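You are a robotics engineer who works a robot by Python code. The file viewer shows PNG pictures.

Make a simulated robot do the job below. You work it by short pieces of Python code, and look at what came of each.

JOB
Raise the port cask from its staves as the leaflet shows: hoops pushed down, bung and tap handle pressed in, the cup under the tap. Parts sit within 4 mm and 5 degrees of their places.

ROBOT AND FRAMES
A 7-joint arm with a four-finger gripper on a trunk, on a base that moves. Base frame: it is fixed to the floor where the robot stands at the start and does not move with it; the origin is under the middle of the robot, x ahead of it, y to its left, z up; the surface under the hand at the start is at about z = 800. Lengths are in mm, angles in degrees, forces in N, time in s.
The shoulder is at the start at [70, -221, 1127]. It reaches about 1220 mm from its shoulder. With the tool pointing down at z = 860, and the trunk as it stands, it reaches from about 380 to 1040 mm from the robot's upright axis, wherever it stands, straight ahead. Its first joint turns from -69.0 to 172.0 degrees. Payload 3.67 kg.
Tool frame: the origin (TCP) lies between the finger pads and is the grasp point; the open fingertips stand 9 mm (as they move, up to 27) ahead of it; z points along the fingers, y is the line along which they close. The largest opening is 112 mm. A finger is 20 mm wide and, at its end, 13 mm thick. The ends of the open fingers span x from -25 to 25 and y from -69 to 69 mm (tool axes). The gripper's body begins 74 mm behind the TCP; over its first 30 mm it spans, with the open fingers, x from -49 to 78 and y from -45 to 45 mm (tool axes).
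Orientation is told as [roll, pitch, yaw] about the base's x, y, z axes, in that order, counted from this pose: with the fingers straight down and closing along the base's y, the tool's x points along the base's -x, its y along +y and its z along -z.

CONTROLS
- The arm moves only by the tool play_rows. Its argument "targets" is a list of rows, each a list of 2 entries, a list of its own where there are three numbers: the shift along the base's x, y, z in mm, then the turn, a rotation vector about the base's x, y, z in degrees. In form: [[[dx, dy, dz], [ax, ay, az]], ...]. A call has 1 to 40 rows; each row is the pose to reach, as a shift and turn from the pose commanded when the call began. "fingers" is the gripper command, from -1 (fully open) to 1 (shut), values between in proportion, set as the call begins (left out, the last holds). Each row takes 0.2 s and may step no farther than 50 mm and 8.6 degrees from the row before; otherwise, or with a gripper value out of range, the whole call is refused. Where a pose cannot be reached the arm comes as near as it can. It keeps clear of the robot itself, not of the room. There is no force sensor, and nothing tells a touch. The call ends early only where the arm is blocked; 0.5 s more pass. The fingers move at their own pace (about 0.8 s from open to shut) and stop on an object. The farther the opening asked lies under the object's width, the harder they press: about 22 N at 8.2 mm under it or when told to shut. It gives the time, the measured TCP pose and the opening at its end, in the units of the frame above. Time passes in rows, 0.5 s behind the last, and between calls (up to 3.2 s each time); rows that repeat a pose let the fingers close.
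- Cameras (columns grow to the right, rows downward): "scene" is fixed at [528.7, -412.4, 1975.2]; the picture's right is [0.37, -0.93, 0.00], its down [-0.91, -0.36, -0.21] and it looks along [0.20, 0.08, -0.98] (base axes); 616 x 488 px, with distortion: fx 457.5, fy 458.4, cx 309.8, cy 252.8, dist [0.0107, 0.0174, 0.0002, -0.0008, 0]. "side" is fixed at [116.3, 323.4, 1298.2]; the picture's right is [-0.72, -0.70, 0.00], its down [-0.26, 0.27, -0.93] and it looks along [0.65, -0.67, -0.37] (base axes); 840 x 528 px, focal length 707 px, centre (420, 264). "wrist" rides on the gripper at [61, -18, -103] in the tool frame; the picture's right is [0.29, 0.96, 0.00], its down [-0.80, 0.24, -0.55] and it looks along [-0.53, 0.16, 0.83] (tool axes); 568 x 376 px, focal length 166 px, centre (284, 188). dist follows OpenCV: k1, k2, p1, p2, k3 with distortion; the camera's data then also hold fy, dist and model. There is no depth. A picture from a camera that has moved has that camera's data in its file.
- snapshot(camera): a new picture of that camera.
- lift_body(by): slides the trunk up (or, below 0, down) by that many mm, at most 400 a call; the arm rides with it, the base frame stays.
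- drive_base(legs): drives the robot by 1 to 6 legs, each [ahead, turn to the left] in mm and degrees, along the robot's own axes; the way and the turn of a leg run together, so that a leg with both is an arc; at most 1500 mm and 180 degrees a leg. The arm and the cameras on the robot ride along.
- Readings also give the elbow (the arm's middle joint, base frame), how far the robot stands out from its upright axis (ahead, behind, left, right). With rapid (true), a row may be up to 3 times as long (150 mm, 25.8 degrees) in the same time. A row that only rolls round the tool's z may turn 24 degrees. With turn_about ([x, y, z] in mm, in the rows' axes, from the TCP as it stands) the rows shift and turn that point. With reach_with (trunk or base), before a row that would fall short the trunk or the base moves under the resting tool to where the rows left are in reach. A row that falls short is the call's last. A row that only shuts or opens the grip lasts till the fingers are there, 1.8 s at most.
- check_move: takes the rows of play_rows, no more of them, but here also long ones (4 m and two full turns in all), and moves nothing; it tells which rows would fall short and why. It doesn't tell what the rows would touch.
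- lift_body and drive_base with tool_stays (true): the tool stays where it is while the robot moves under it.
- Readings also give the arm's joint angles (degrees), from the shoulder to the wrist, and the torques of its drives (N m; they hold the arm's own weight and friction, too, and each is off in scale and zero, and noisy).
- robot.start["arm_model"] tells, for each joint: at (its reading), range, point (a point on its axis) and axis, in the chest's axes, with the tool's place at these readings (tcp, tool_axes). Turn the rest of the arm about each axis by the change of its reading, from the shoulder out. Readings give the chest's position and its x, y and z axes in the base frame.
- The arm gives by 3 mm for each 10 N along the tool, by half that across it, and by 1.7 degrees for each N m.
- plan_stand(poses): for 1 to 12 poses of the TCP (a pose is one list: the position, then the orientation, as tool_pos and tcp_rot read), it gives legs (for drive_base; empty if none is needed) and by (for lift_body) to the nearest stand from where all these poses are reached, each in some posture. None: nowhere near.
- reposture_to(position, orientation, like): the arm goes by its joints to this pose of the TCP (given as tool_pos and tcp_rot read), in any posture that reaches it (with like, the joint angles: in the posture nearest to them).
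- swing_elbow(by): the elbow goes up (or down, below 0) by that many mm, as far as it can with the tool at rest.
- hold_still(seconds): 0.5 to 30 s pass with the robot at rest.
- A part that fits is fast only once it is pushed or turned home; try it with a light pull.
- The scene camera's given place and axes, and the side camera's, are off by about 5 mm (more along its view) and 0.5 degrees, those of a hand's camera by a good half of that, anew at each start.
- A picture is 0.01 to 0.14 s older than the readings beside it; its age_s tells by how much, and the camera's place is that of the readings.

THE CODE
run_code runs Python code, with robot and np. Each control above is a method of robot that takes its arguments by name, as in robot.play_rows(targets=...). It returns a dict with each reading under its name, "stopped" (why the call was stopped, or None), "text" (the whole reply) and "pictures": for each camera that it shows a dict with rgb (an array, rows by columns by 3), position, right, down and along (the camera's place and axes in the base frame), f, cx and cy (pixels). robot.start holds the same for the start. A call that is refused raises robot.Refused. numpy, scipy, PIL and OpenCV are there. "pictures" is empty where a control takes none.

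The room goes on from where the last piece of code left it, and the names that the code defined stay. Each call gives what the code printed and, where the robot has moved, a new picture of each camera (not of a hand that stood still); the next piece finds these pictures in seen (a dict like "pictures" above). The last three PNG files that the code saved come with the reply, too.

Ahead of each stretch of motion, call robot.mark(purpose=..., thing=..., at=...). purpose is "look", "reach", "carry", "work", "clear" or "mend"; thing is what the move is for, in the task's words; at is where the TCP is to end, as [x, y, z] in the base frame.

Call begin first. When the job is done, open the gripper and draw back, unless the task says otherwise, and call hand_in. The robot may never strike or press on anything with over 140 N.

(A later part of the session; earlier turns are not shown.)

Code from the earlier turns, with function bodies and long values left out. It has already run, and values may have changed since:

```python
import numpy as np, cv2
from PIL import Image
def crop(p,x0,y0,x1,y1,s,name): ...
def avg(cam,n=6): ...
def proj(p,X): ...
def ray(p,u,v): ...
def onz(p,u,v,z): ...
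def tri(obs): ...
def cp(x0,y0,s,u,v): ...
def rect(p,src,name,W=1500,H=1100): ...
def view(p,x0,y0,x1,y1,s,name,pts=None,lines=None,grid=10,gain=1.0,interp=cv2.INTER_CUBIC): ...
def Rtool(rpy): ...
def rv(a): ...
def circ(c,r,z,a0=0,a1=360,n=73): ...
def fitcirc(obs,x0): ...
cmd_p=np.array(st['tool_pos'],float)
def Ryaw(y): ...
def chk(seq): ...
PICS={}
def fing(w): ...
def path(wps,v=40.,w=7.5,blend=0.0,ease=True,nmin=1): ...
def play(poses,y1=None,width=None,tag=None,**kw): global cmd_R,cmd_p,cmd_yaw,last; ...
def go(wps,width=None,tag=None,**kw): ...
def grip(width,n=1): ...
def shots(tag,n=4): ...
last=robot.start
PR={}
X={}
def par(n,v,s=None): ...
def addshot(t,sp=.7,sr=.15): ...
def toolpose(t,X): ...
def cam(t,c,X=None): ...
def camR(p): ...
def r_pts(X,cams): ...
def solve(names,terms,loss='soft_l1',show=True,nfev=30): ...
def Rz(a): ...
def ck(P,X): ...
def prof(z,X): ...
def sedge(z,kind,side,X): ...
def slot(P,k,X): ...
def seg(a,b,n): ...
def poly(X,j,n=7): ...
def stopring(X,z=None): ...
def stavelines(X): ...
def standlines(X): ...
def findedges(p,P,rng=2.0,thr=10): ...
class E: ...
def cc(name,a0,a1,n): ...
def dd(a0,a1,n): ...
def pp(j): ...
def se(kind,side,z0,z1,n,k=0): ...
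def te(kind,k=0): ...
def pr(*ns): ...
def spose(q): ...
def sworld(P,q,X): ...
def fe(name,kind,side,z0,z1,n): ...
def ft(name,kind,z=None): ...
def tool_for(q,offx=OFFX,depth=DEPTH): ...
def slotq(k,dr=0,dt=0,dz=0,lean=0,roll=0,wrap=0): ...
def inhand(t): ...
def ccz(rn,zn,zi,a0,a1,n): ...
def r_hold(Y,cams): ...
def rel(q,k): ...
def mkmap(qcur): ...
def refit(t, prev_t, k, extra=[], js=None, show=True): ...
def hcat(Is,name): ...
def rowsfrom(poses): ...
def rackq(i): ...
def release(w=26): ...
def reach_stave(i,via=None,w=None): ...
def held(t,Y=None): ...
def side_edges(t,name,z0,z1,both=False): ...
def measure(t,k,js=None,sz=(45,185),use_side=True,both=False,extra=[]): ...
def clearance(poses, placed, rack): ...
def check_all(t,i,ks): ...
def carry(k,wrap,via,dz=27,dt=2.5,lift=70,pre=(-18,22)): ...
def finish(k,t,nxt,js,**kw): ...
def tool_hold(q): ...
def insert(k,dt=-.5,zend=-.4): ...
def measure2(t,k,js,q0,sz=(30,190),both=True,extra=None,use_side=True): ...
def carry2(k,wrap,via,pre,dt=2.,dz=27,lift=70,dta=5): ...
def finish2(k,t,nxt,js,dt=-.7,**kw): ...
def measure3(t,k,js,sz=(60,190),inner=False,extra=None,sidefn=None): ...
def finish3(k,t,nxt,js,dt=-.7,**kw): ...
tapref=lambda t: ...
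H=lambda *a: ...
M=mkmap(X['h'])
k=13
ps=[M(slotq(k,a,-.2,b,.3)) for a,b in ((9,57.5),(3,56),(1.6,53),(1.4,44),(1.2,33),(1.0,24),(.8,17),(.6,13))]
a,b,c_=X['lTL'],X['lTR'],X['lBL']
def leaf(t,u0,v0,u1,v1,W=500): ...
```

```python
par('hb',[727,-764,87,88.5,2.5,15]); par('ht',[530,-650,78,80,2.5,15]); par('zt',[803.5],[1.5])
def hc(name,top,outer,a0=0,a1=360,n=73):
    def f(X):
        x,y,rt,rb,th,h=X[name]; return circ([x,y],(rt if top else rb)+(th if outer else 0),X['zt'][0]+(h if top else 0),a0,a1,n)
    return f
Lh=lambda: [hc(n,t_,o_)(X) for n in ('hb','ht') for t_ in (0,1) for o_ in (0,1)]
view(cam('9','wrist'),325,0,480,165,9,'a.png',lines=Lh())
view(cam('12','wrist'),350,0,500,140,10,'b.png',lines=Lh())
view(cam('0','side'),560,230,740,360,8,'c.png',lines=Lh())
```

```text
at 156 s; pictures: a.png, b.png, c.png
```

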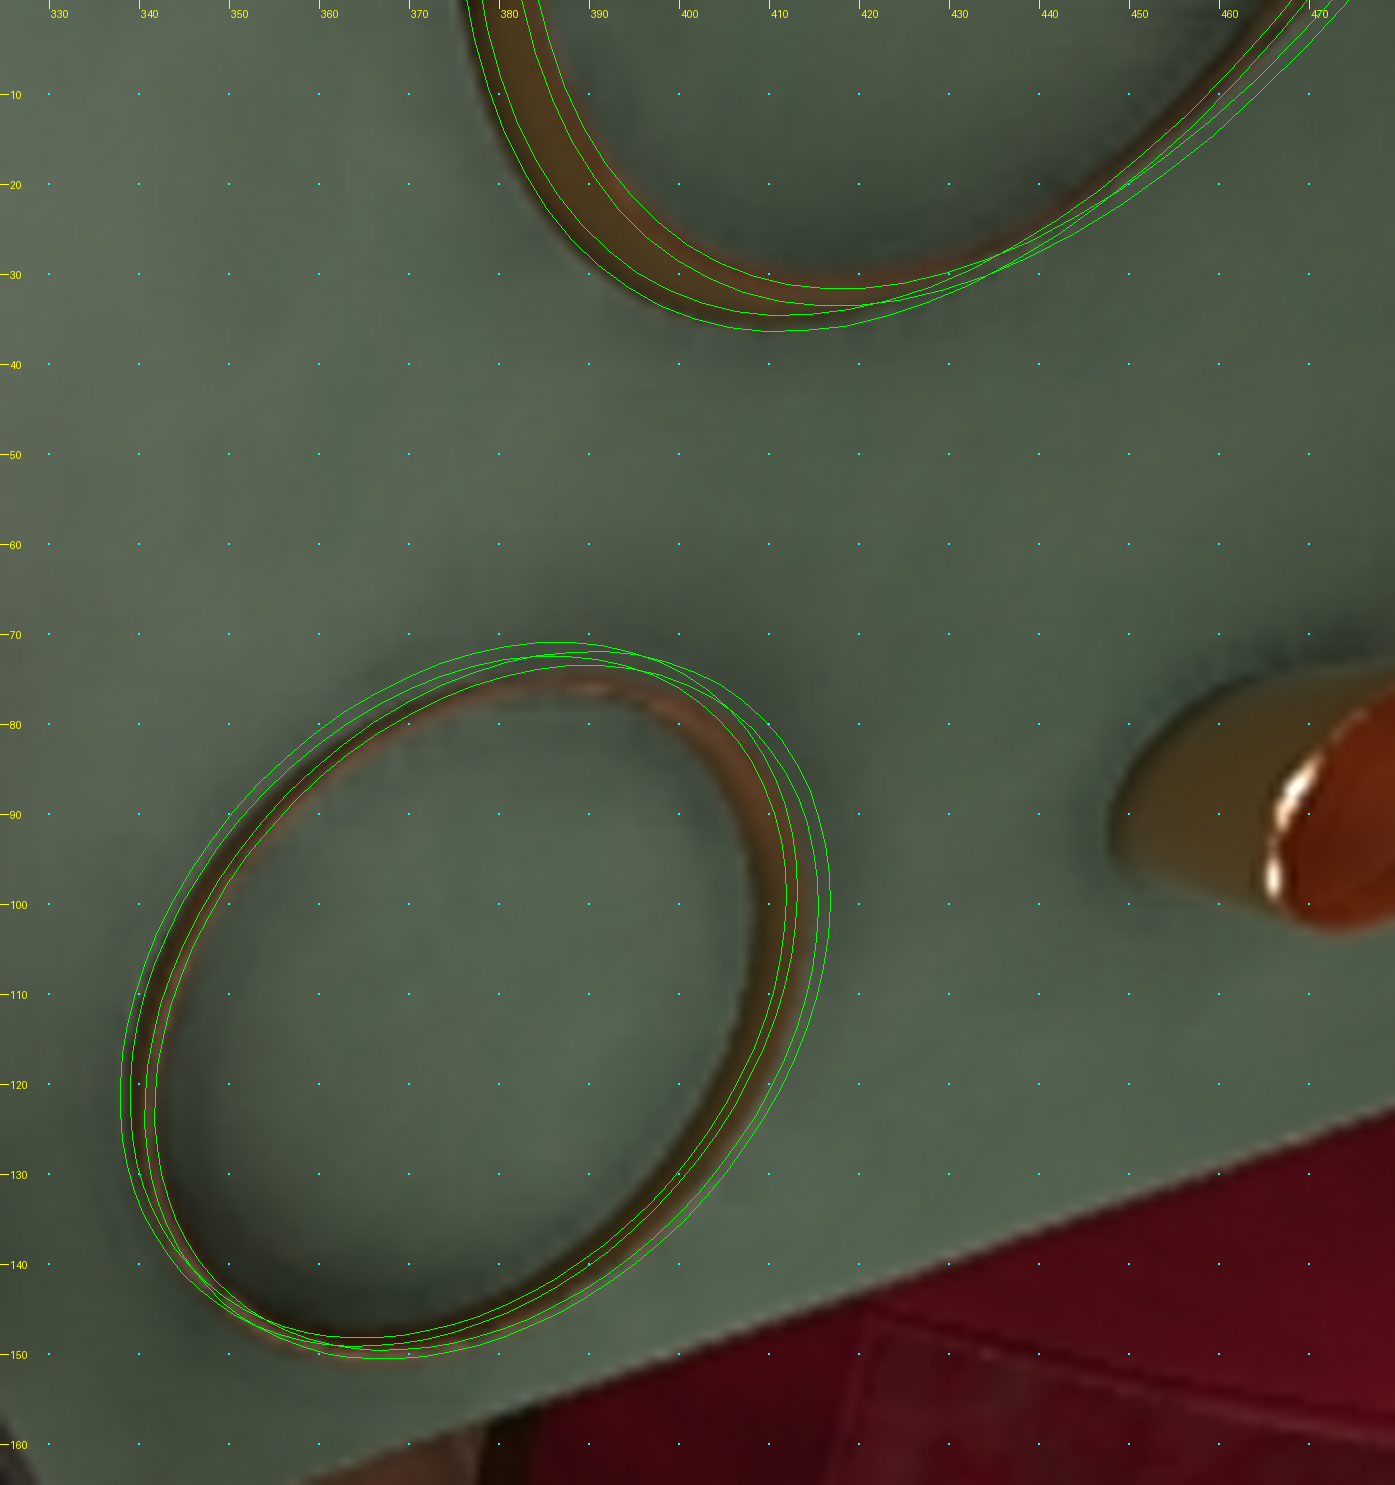

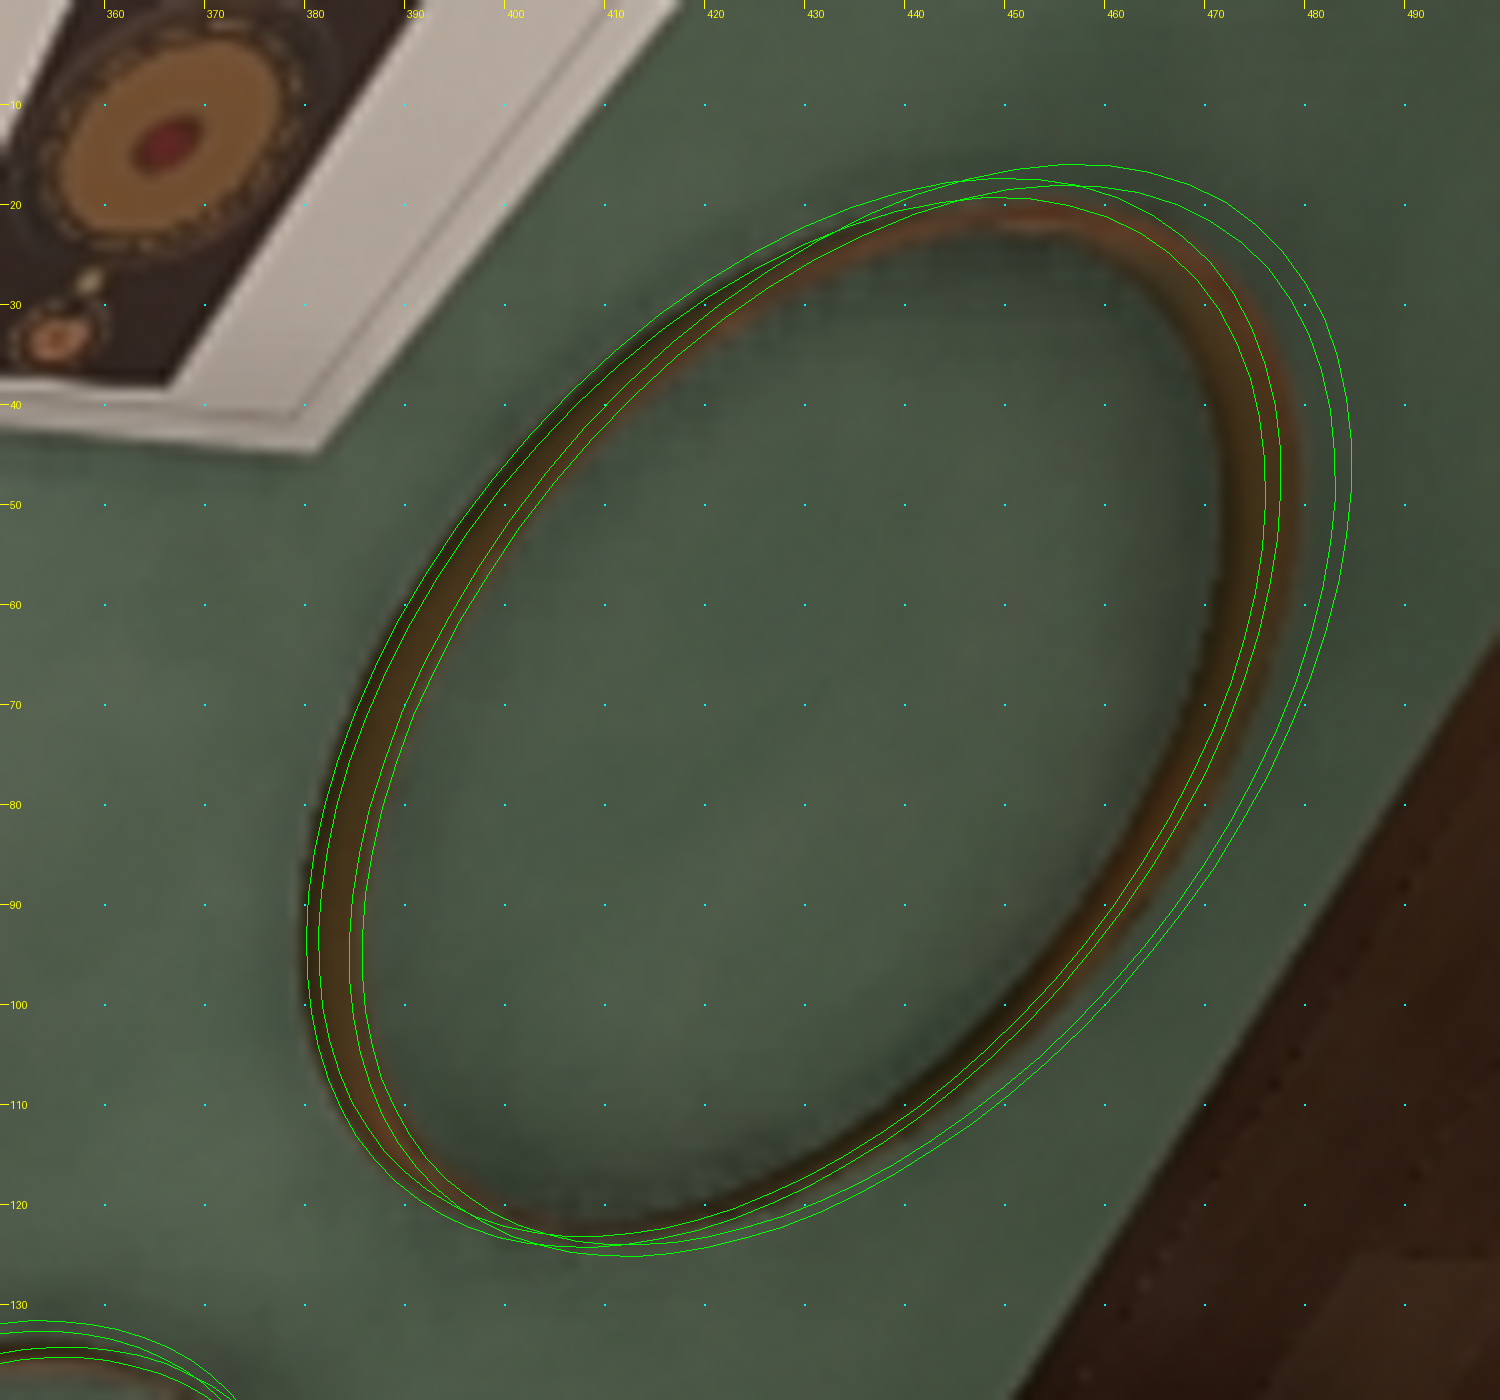

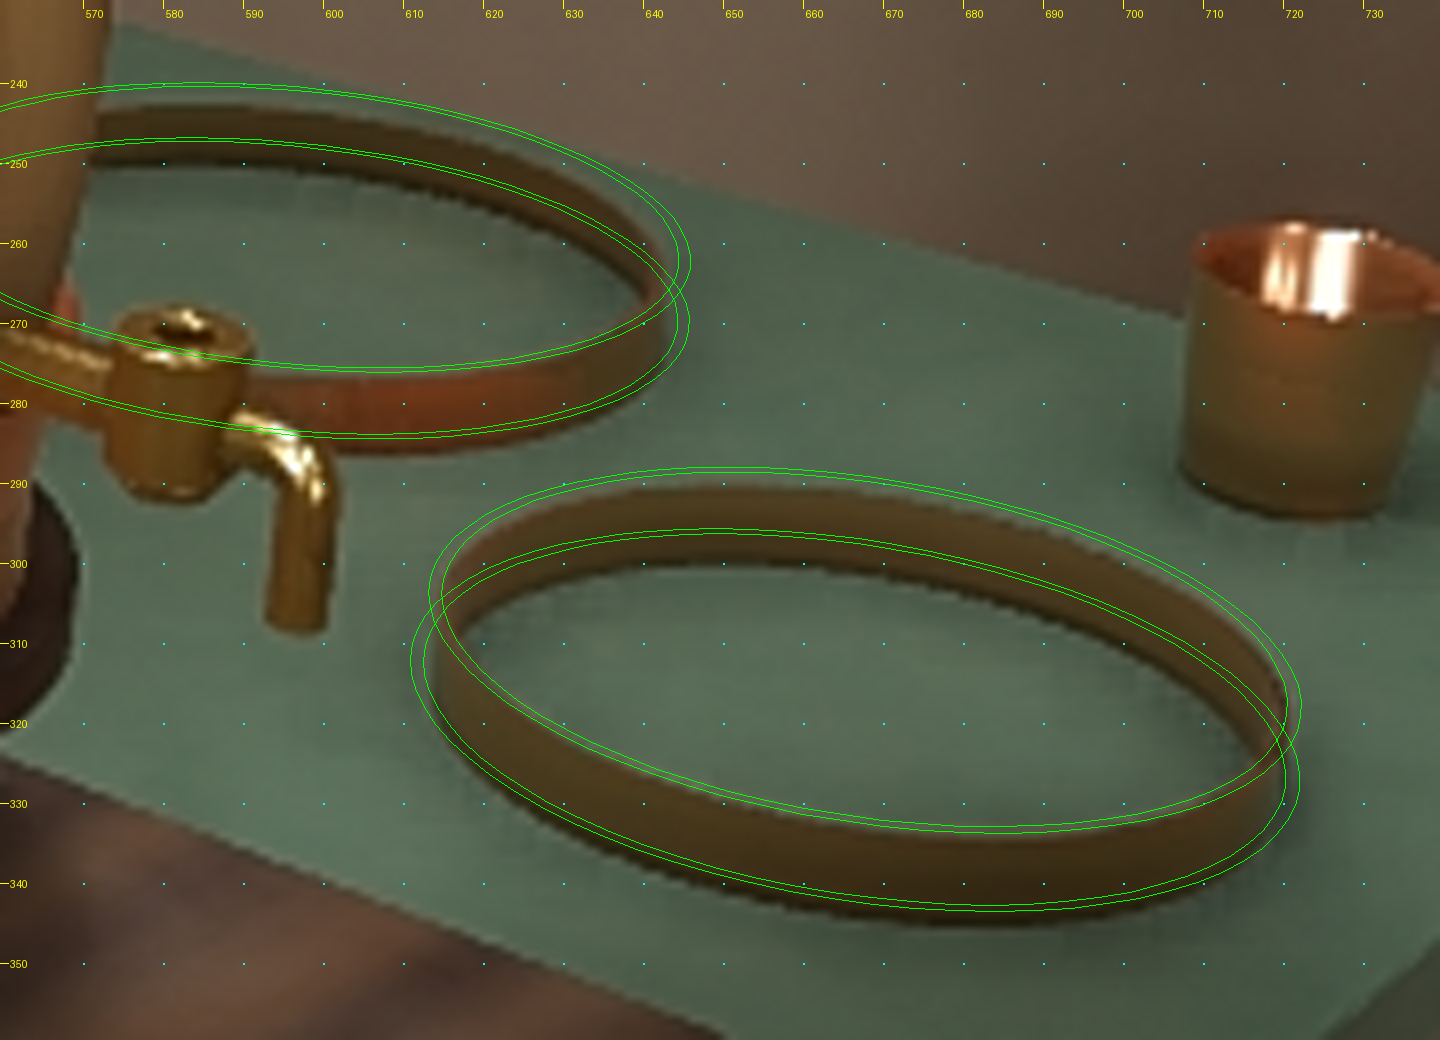

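```python
class EG(E):
    def find(s,rng):
        c=dict(cam(s.t,s.c)); im=c['rgb'].astype(np.float32); g=(im[...,1]-im[...,0])*2+128
        if s.c=='side': g=g*.5+im[...,1]*.5
        c['rgb']=np.stack([g]*3,-1); s.q,s.n,s.ok=findedges(c,s.fn(X),rng,s.thr)
def hoopE(name,t,c,near=True,far=True,w=50,n=9):
    cp_=cam(t,c)['position']; a=np.degrees(np.arctan2(cp_[1]-X[name][1],cp_[0]-X[name][0])); o=[]
    if near: o+=[EG(t,c,hc(name,0,1,a-w,a+w,n)),EG(t,c,hc(name,1,0,a-w,a+w,n))]
    if far: o+=[EG(t,c,hc(name,1,1,a+180-w,a+180+w,n)),EG(t,c,hc(name,0,0,a+180-w,a+180+w,n))]
    return o
X['hb'][:]=[725.5,-761,85,85.5,2.5,15]; X['ht'][:]=[528,-648,76.5,76.8,2.5,16]; X['zt'][0]=801
PR['zt']=(np.array([802.]),np.array([4.]))
EH=[]
for t in ('11','12','13','14'): EH+=hoopE('hb',t,'wrist',w=55)
for t in ('4','6','8','9','0'): EH+=hoopE('ht',t,'wrist',w=45)
EH+=hoopE('hb','1','wrist',w=55)+hoopE('hb','2','scene',w=60)+hoopE('ht','0','side',w=65,n=14)
EH+=[EG('0','side',hc('hb',1,1,-100,-50,8)),EG('0','side',hc('hb',0,0,-100,-50,8)),EG('0','side',hc('hb',0,1,135,175,8)),EG('0','side',hc('hb',1,0,135,175,8))]
for rng in (2.,1.5,1.2,1.0):
    for e in EH: e.find(rng)
    s=solve(['hb','ht','zt'],EH,show=rng==1.0,nfev=6)
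view(cam('9','wrist'),325,0,480,165,9,'a.png',lines=Lh())
view(cam('12','wrist'),350,0,500,140,10,'b.png',lines=Lh())
view(cam('0','side'),560,230,740,360,8,'c.png',lines=Lh())
```

```text
rms 0.5749498420886431 484
hb [ 726.74 -763.11   83.01   85.51    3.24   15.43] +- [0.11 0.12 0.12 0.15 0.21 0.27]
ht [ 527.78 -648.94   76.     76.16    2.42   17.72] +- [0.1  0.1  0.1  0.12 0.17 0.22]
zt [799.07] +- [0.14]
at 156 s; pictures: a.png, b.png, c.png
```

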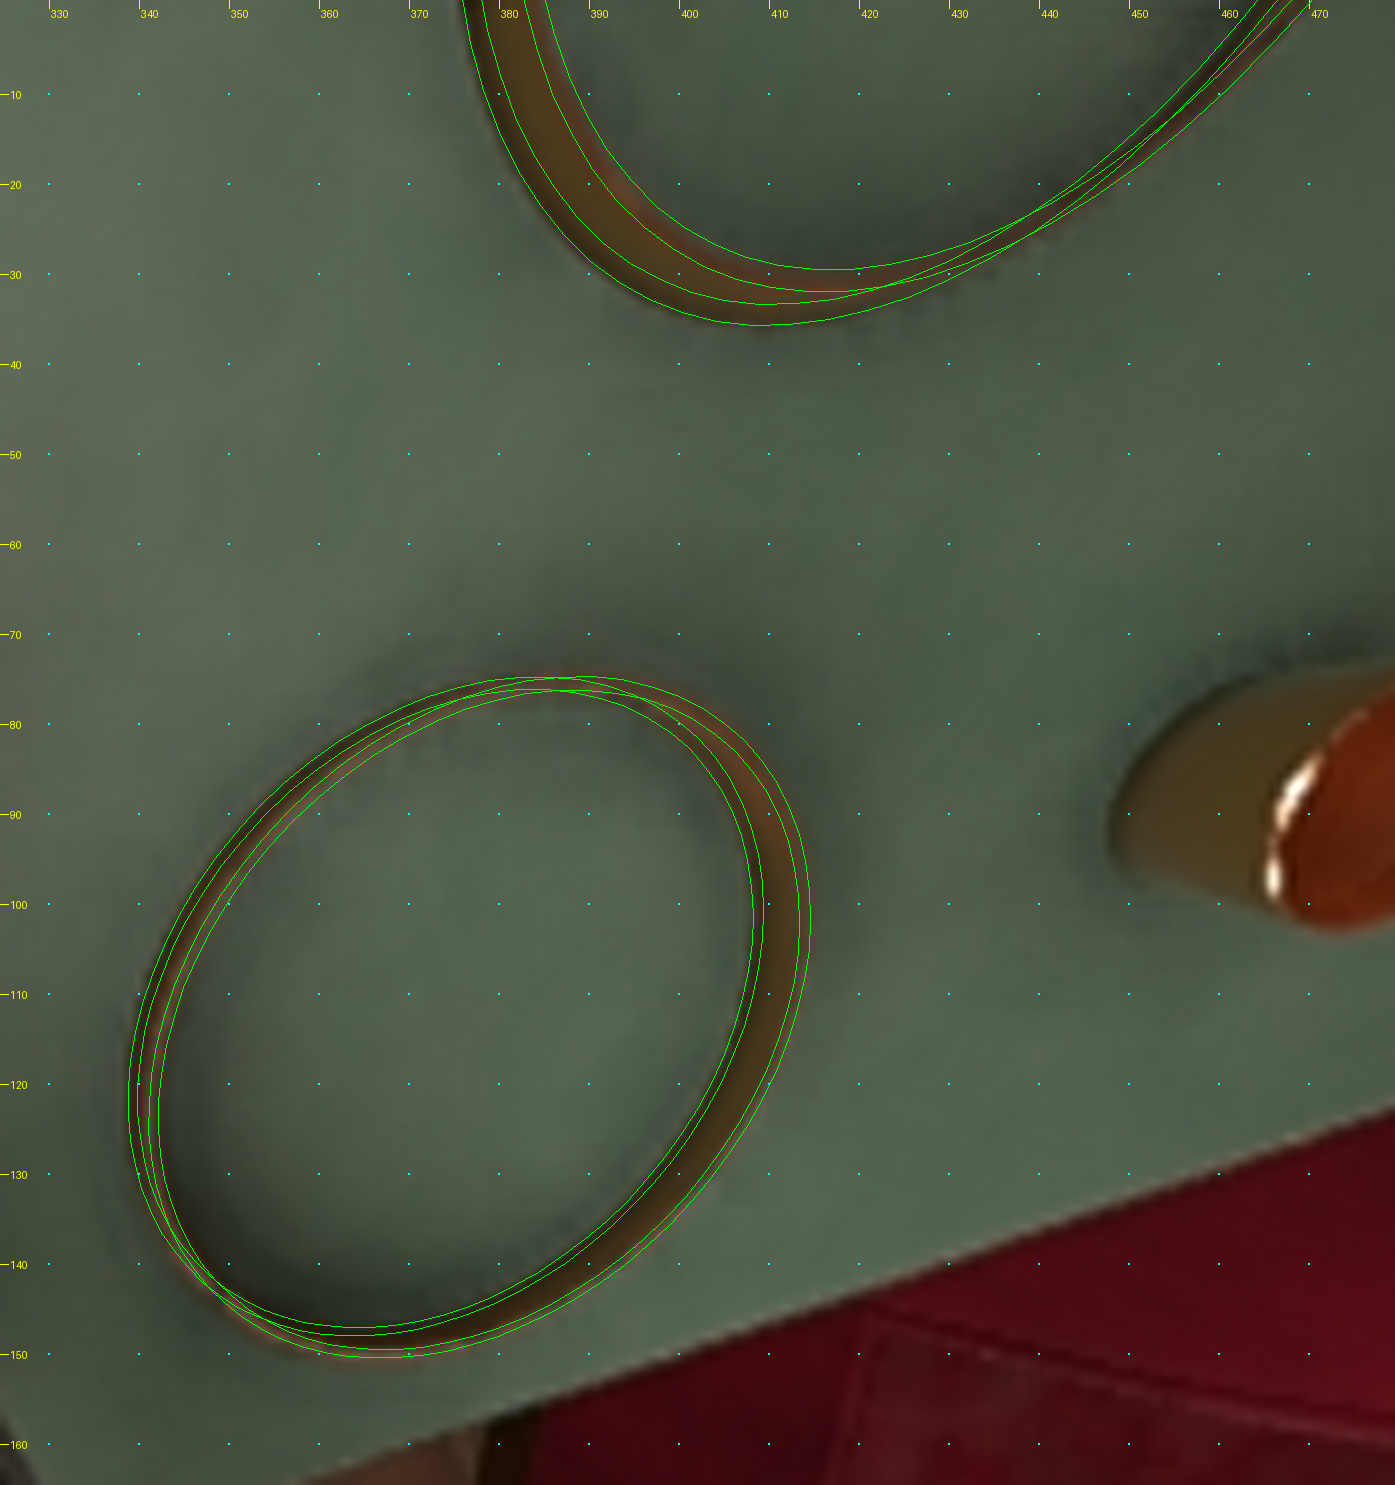

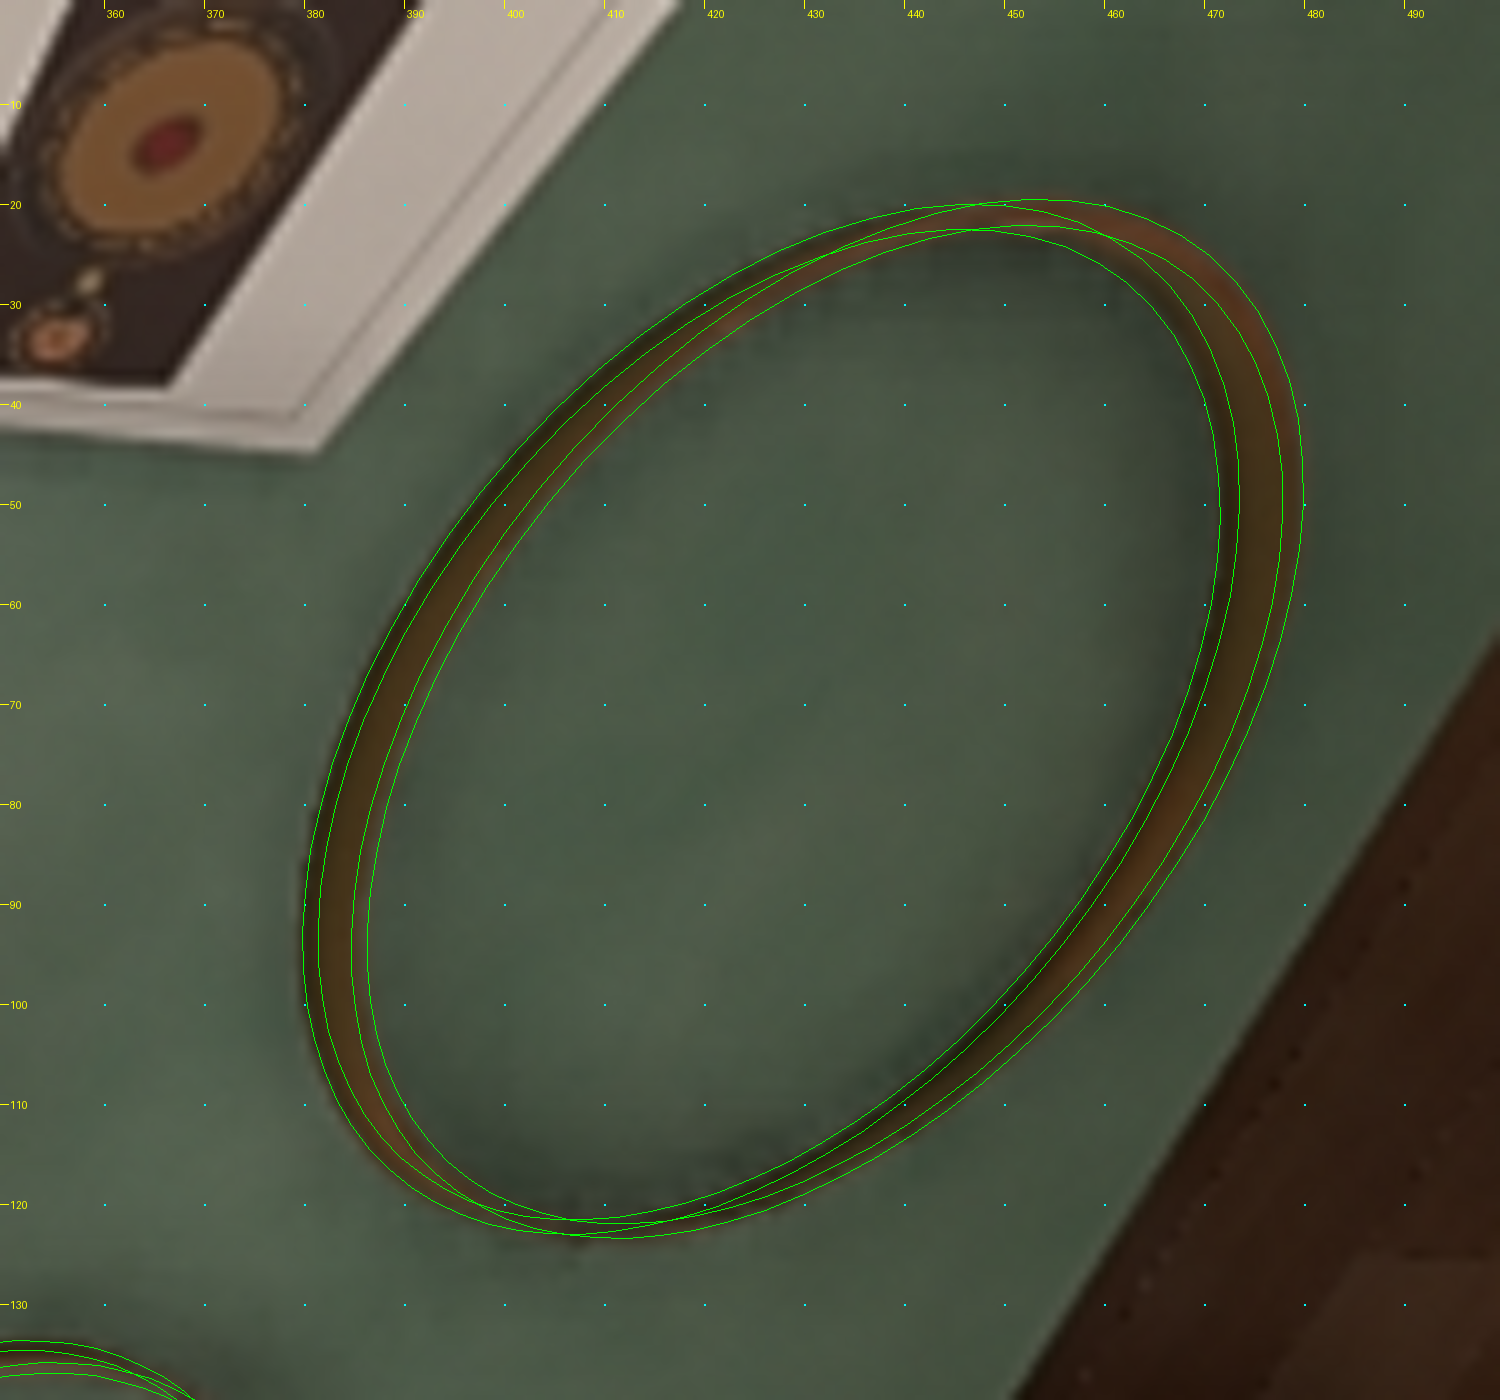

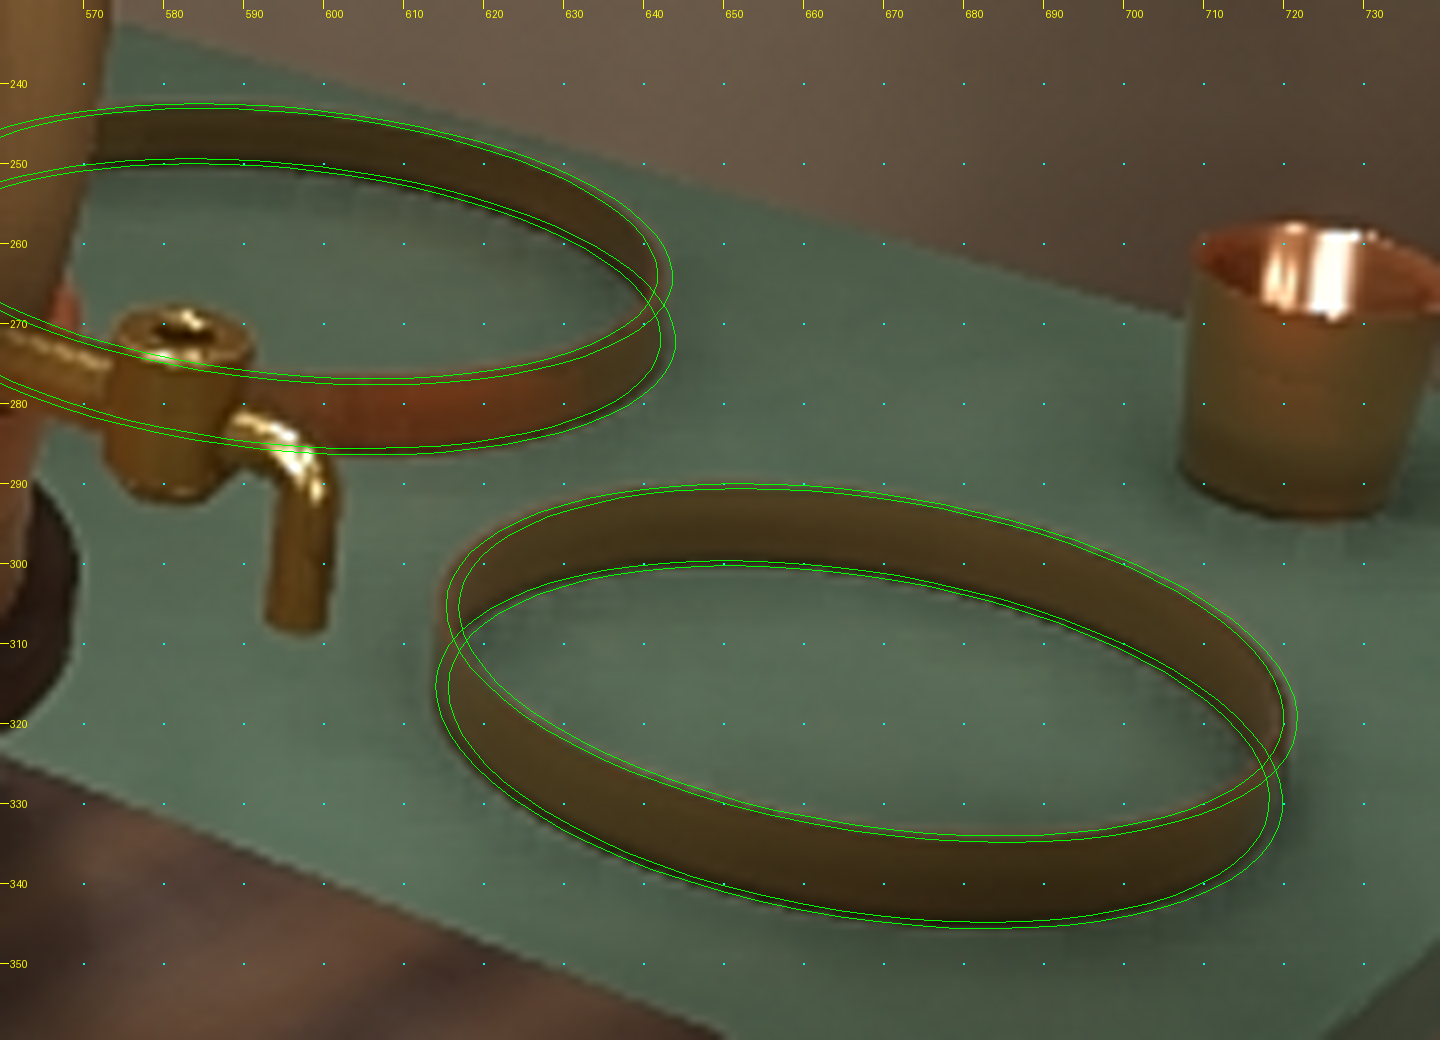

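```python
print('pots',onz(cam('11','wrist'),460,182,300),onz(cam('11','wrist'),520,185,300))
d=ray(cam('0','side'),770,70); o=cam('0','side')['position']; print([ (o+d*s).round() for s in (1200,1600,2000)])
print(last['elbow'])
view(cam('11','wrist'),380,120,568,376,5,'a.png',gain=1.5,grid=20,lines=[np.array([o+d*s for s in np.linspace(1200,2400,13)])],pts=[o+d*s for s in (1200,1600,2000,2400)])
view(cam('13','wrist'),415,45,530,135,12,'b.png',gain=1.3)
view(cam('14','wrist'),425,40,540,135,12,'c.png',gain=1.3)
```

```text
pots [  187.35 -1734.35   300.  ] [  186.18 -2185.03   300.  ]
[array([ 495., -803., 1170.]), array([  623., -1179.,  1126.]), array([  751., -1556.,  1083.])]
[212.0, -681.9, 1324.2]
at 156 s; pictures: a.png, b.png, c.png
```

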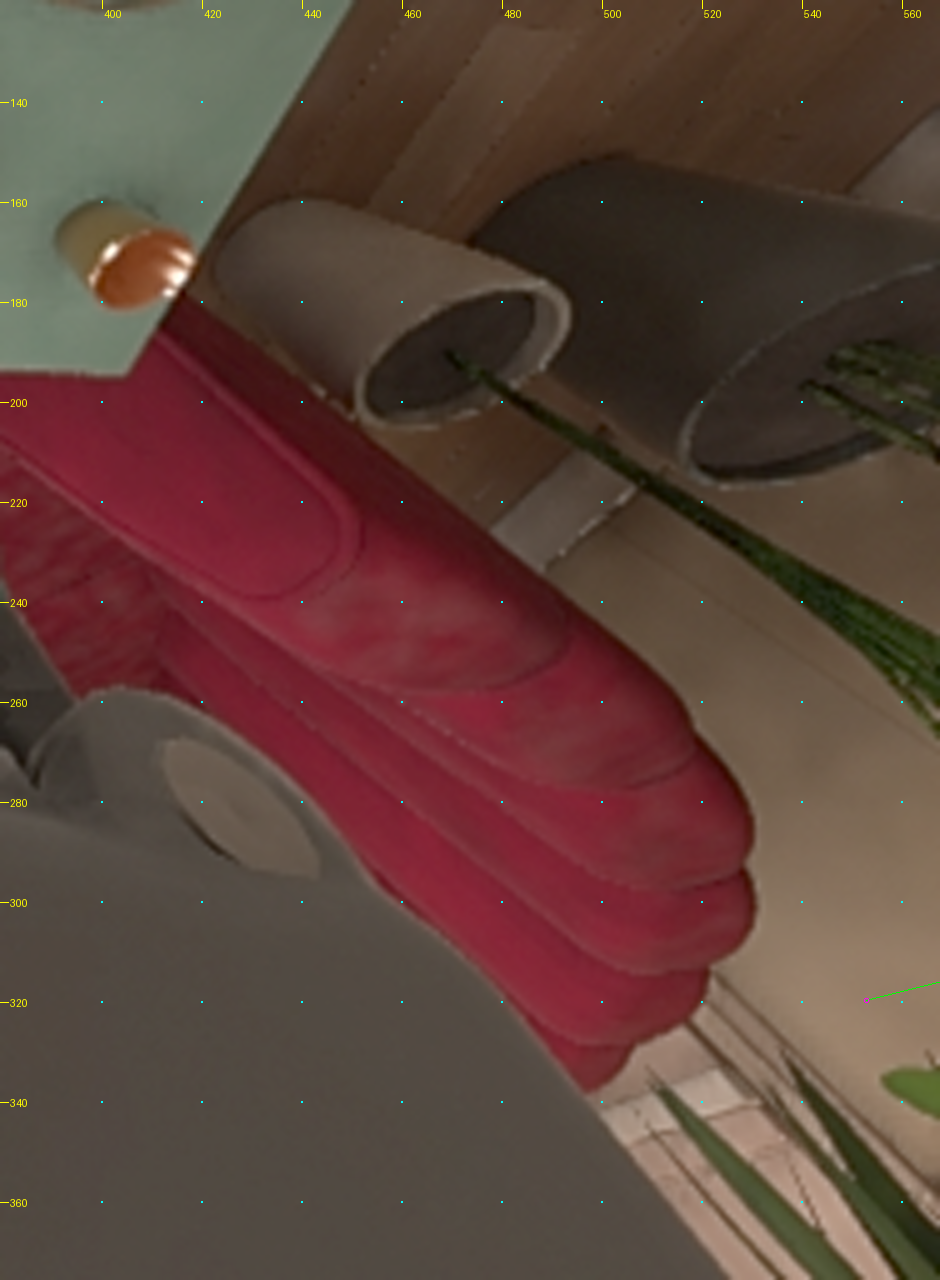

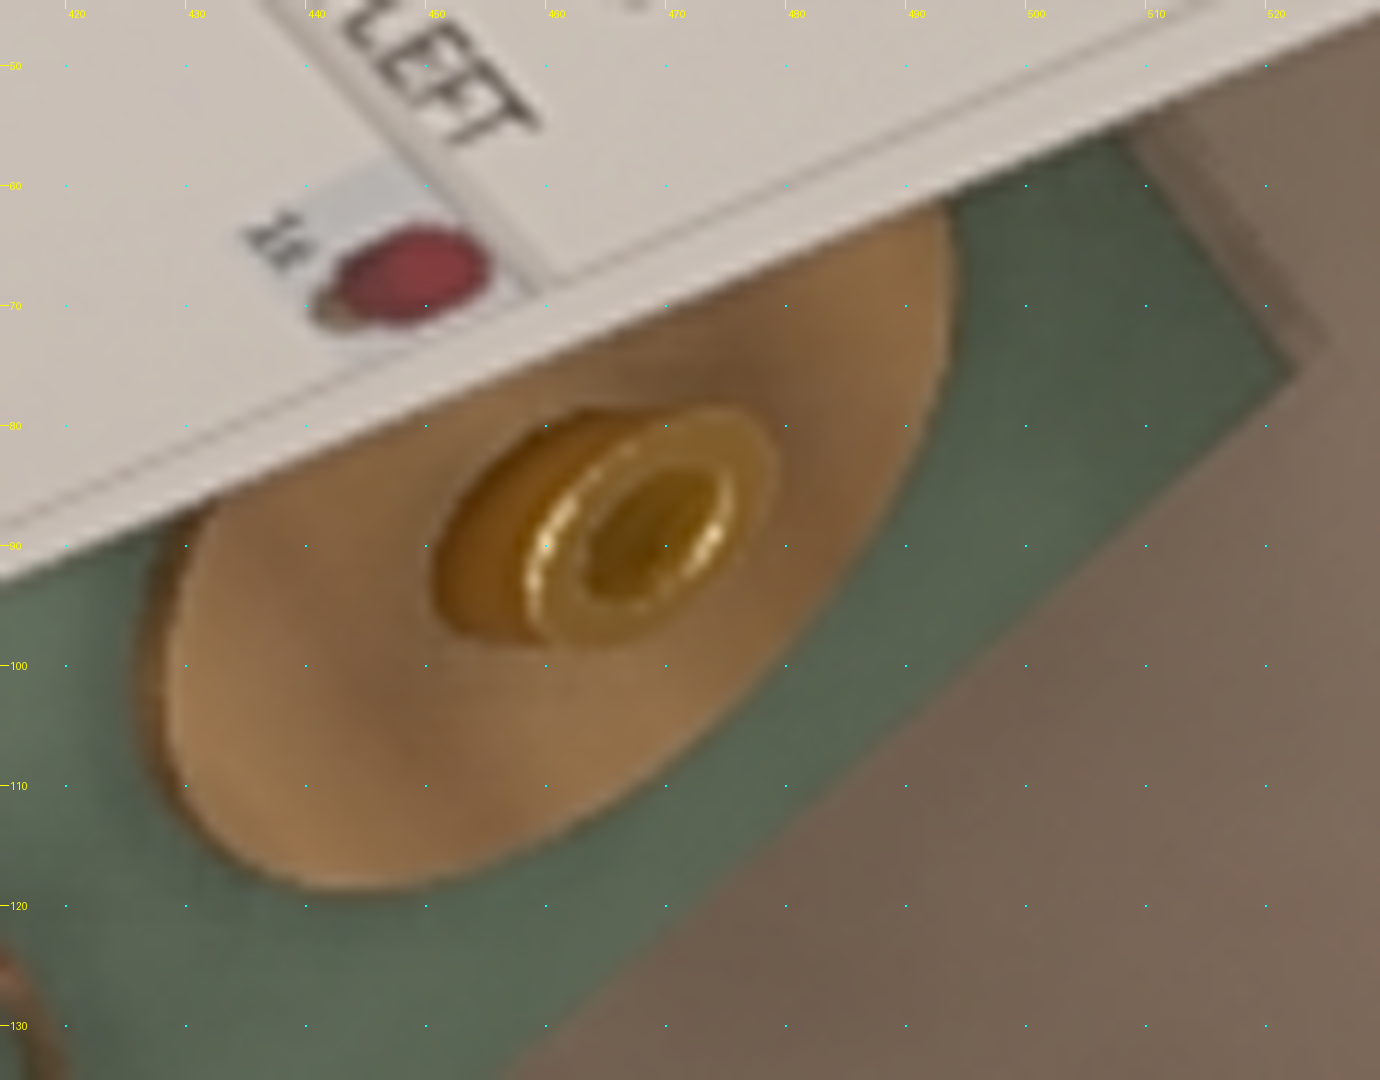

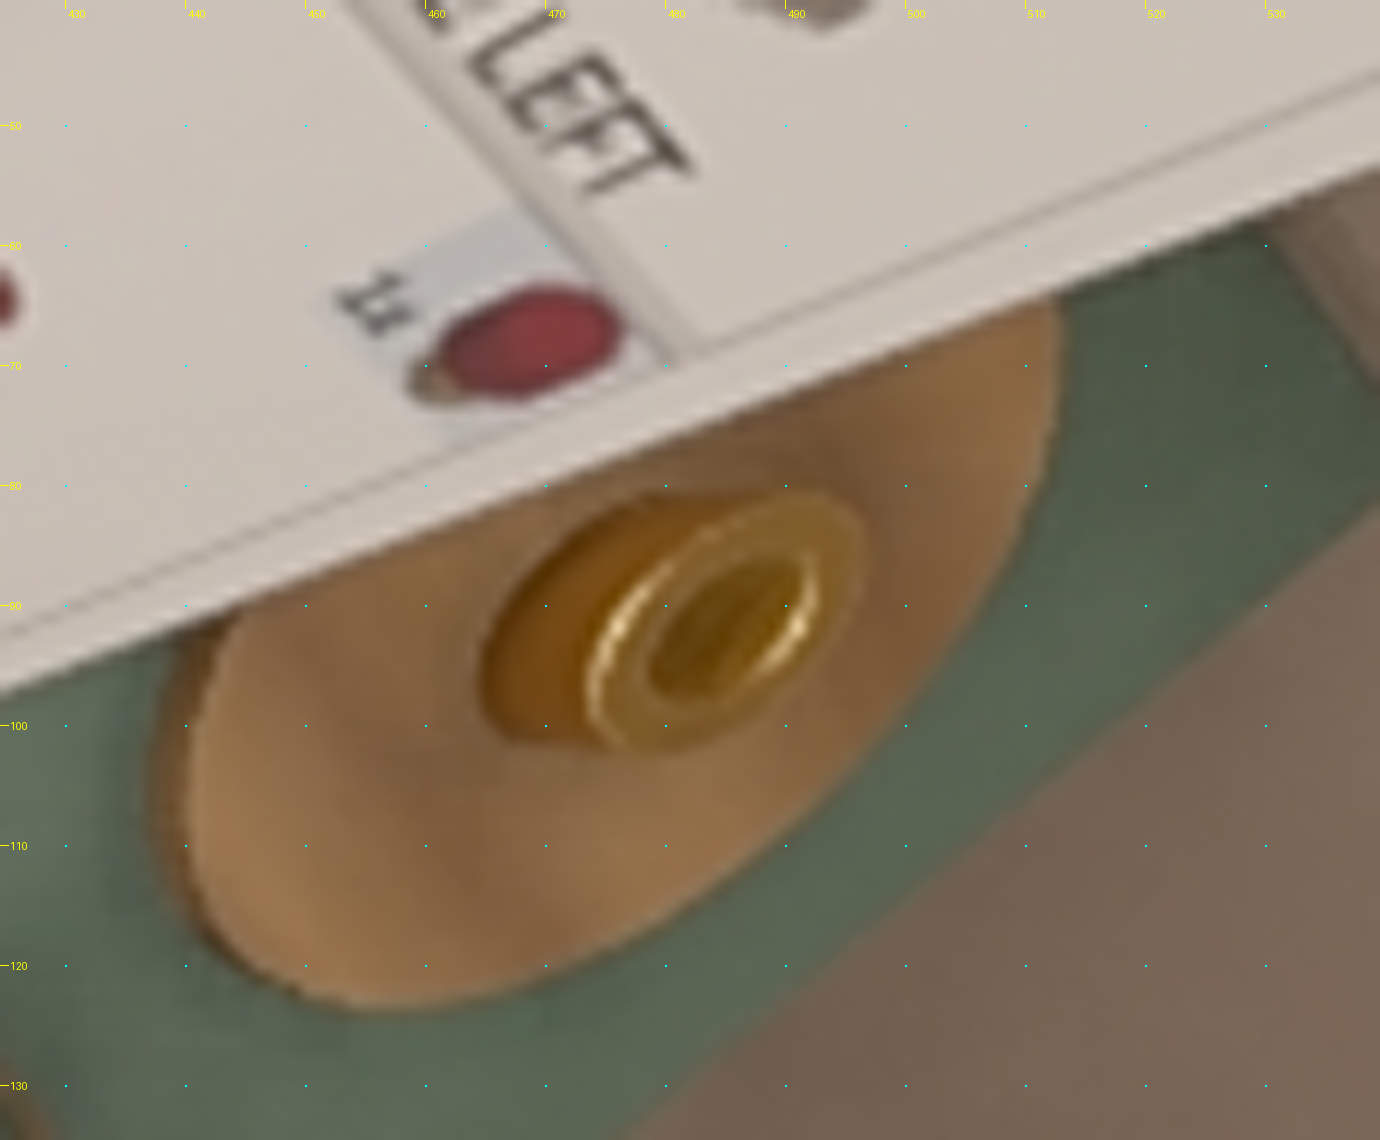

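```python
import inspect
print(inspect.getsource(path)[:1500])
sc,si,wr=PICS['35']['scene'],PICS['35']['side'],PICS['35']['wrist']
Image.fromarray(sc['rgb'].clip(0,255).astype(np.uint8)).resize((1232,976),Image.BICUBIC).save('a.png')
Image.fromarray(si['rgb'].clip(0,255).astype(np.uint8)).resize((1260,792),Image.BICUBIC).save('b.png')
Image.fromarray(wr['rgb'].clip(0,255).astype(np.uint8)).resize((1136,752),Image.BICUBIC).save('c.png')
print(X['hb'],X['ht'],X['zt'],X['C'],X['cyaw'],X['stv'])
```

```text
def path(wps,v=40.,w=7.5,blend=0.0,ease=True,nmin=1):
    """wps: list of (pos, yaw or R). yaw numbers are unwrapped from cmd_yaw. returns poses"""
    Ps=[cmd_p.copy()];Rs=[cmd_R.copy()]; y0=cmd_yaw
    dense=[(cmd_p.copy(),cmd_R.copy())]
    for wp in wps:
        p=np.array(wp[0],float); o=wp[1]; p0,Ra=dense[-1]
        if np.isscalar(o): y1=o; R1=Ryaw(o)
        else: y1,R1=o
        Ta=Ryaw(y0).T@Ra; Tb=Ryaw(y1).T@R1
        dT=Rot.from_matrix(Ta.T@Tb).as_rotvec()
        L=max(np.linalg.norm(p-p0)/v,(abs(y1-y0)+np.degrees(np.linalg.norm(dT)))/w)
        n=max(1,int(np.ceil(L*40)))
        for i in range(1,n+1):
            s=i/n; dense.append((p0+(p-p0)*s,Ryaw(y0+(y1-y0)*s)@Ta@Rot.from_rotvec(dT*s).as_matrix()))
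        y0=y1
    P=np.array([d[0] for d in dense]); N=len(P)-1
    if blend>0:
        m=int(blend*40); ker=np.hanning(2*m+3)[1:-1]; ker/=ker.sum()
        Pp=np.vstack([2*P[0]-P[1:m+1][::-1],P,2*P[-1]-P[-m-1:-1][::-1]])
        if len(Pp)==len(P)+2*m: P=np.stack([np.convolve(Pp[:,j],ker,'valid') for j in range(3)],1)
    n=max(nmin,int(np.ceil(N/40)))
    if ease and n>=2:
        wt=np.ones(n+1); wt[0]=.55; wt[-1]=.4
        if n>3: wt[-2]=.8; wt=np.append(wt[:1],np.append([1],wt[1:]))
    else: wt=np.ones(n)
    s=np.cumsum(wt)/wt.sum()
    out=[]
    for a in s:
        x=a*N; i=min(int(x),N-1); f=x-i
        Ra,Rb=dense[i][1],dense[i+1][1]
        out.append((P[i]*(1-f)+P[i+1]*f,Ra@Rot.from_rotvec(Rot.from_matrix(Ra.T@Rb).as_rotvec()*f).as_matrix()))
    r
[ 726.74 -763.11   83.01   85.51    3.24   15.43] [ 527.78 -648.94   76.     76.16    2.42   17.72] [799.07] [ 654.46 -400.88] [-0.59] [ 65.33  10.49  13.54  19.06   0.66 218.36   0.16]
at 156 s; pictures: a.png, b.png, c.png
```

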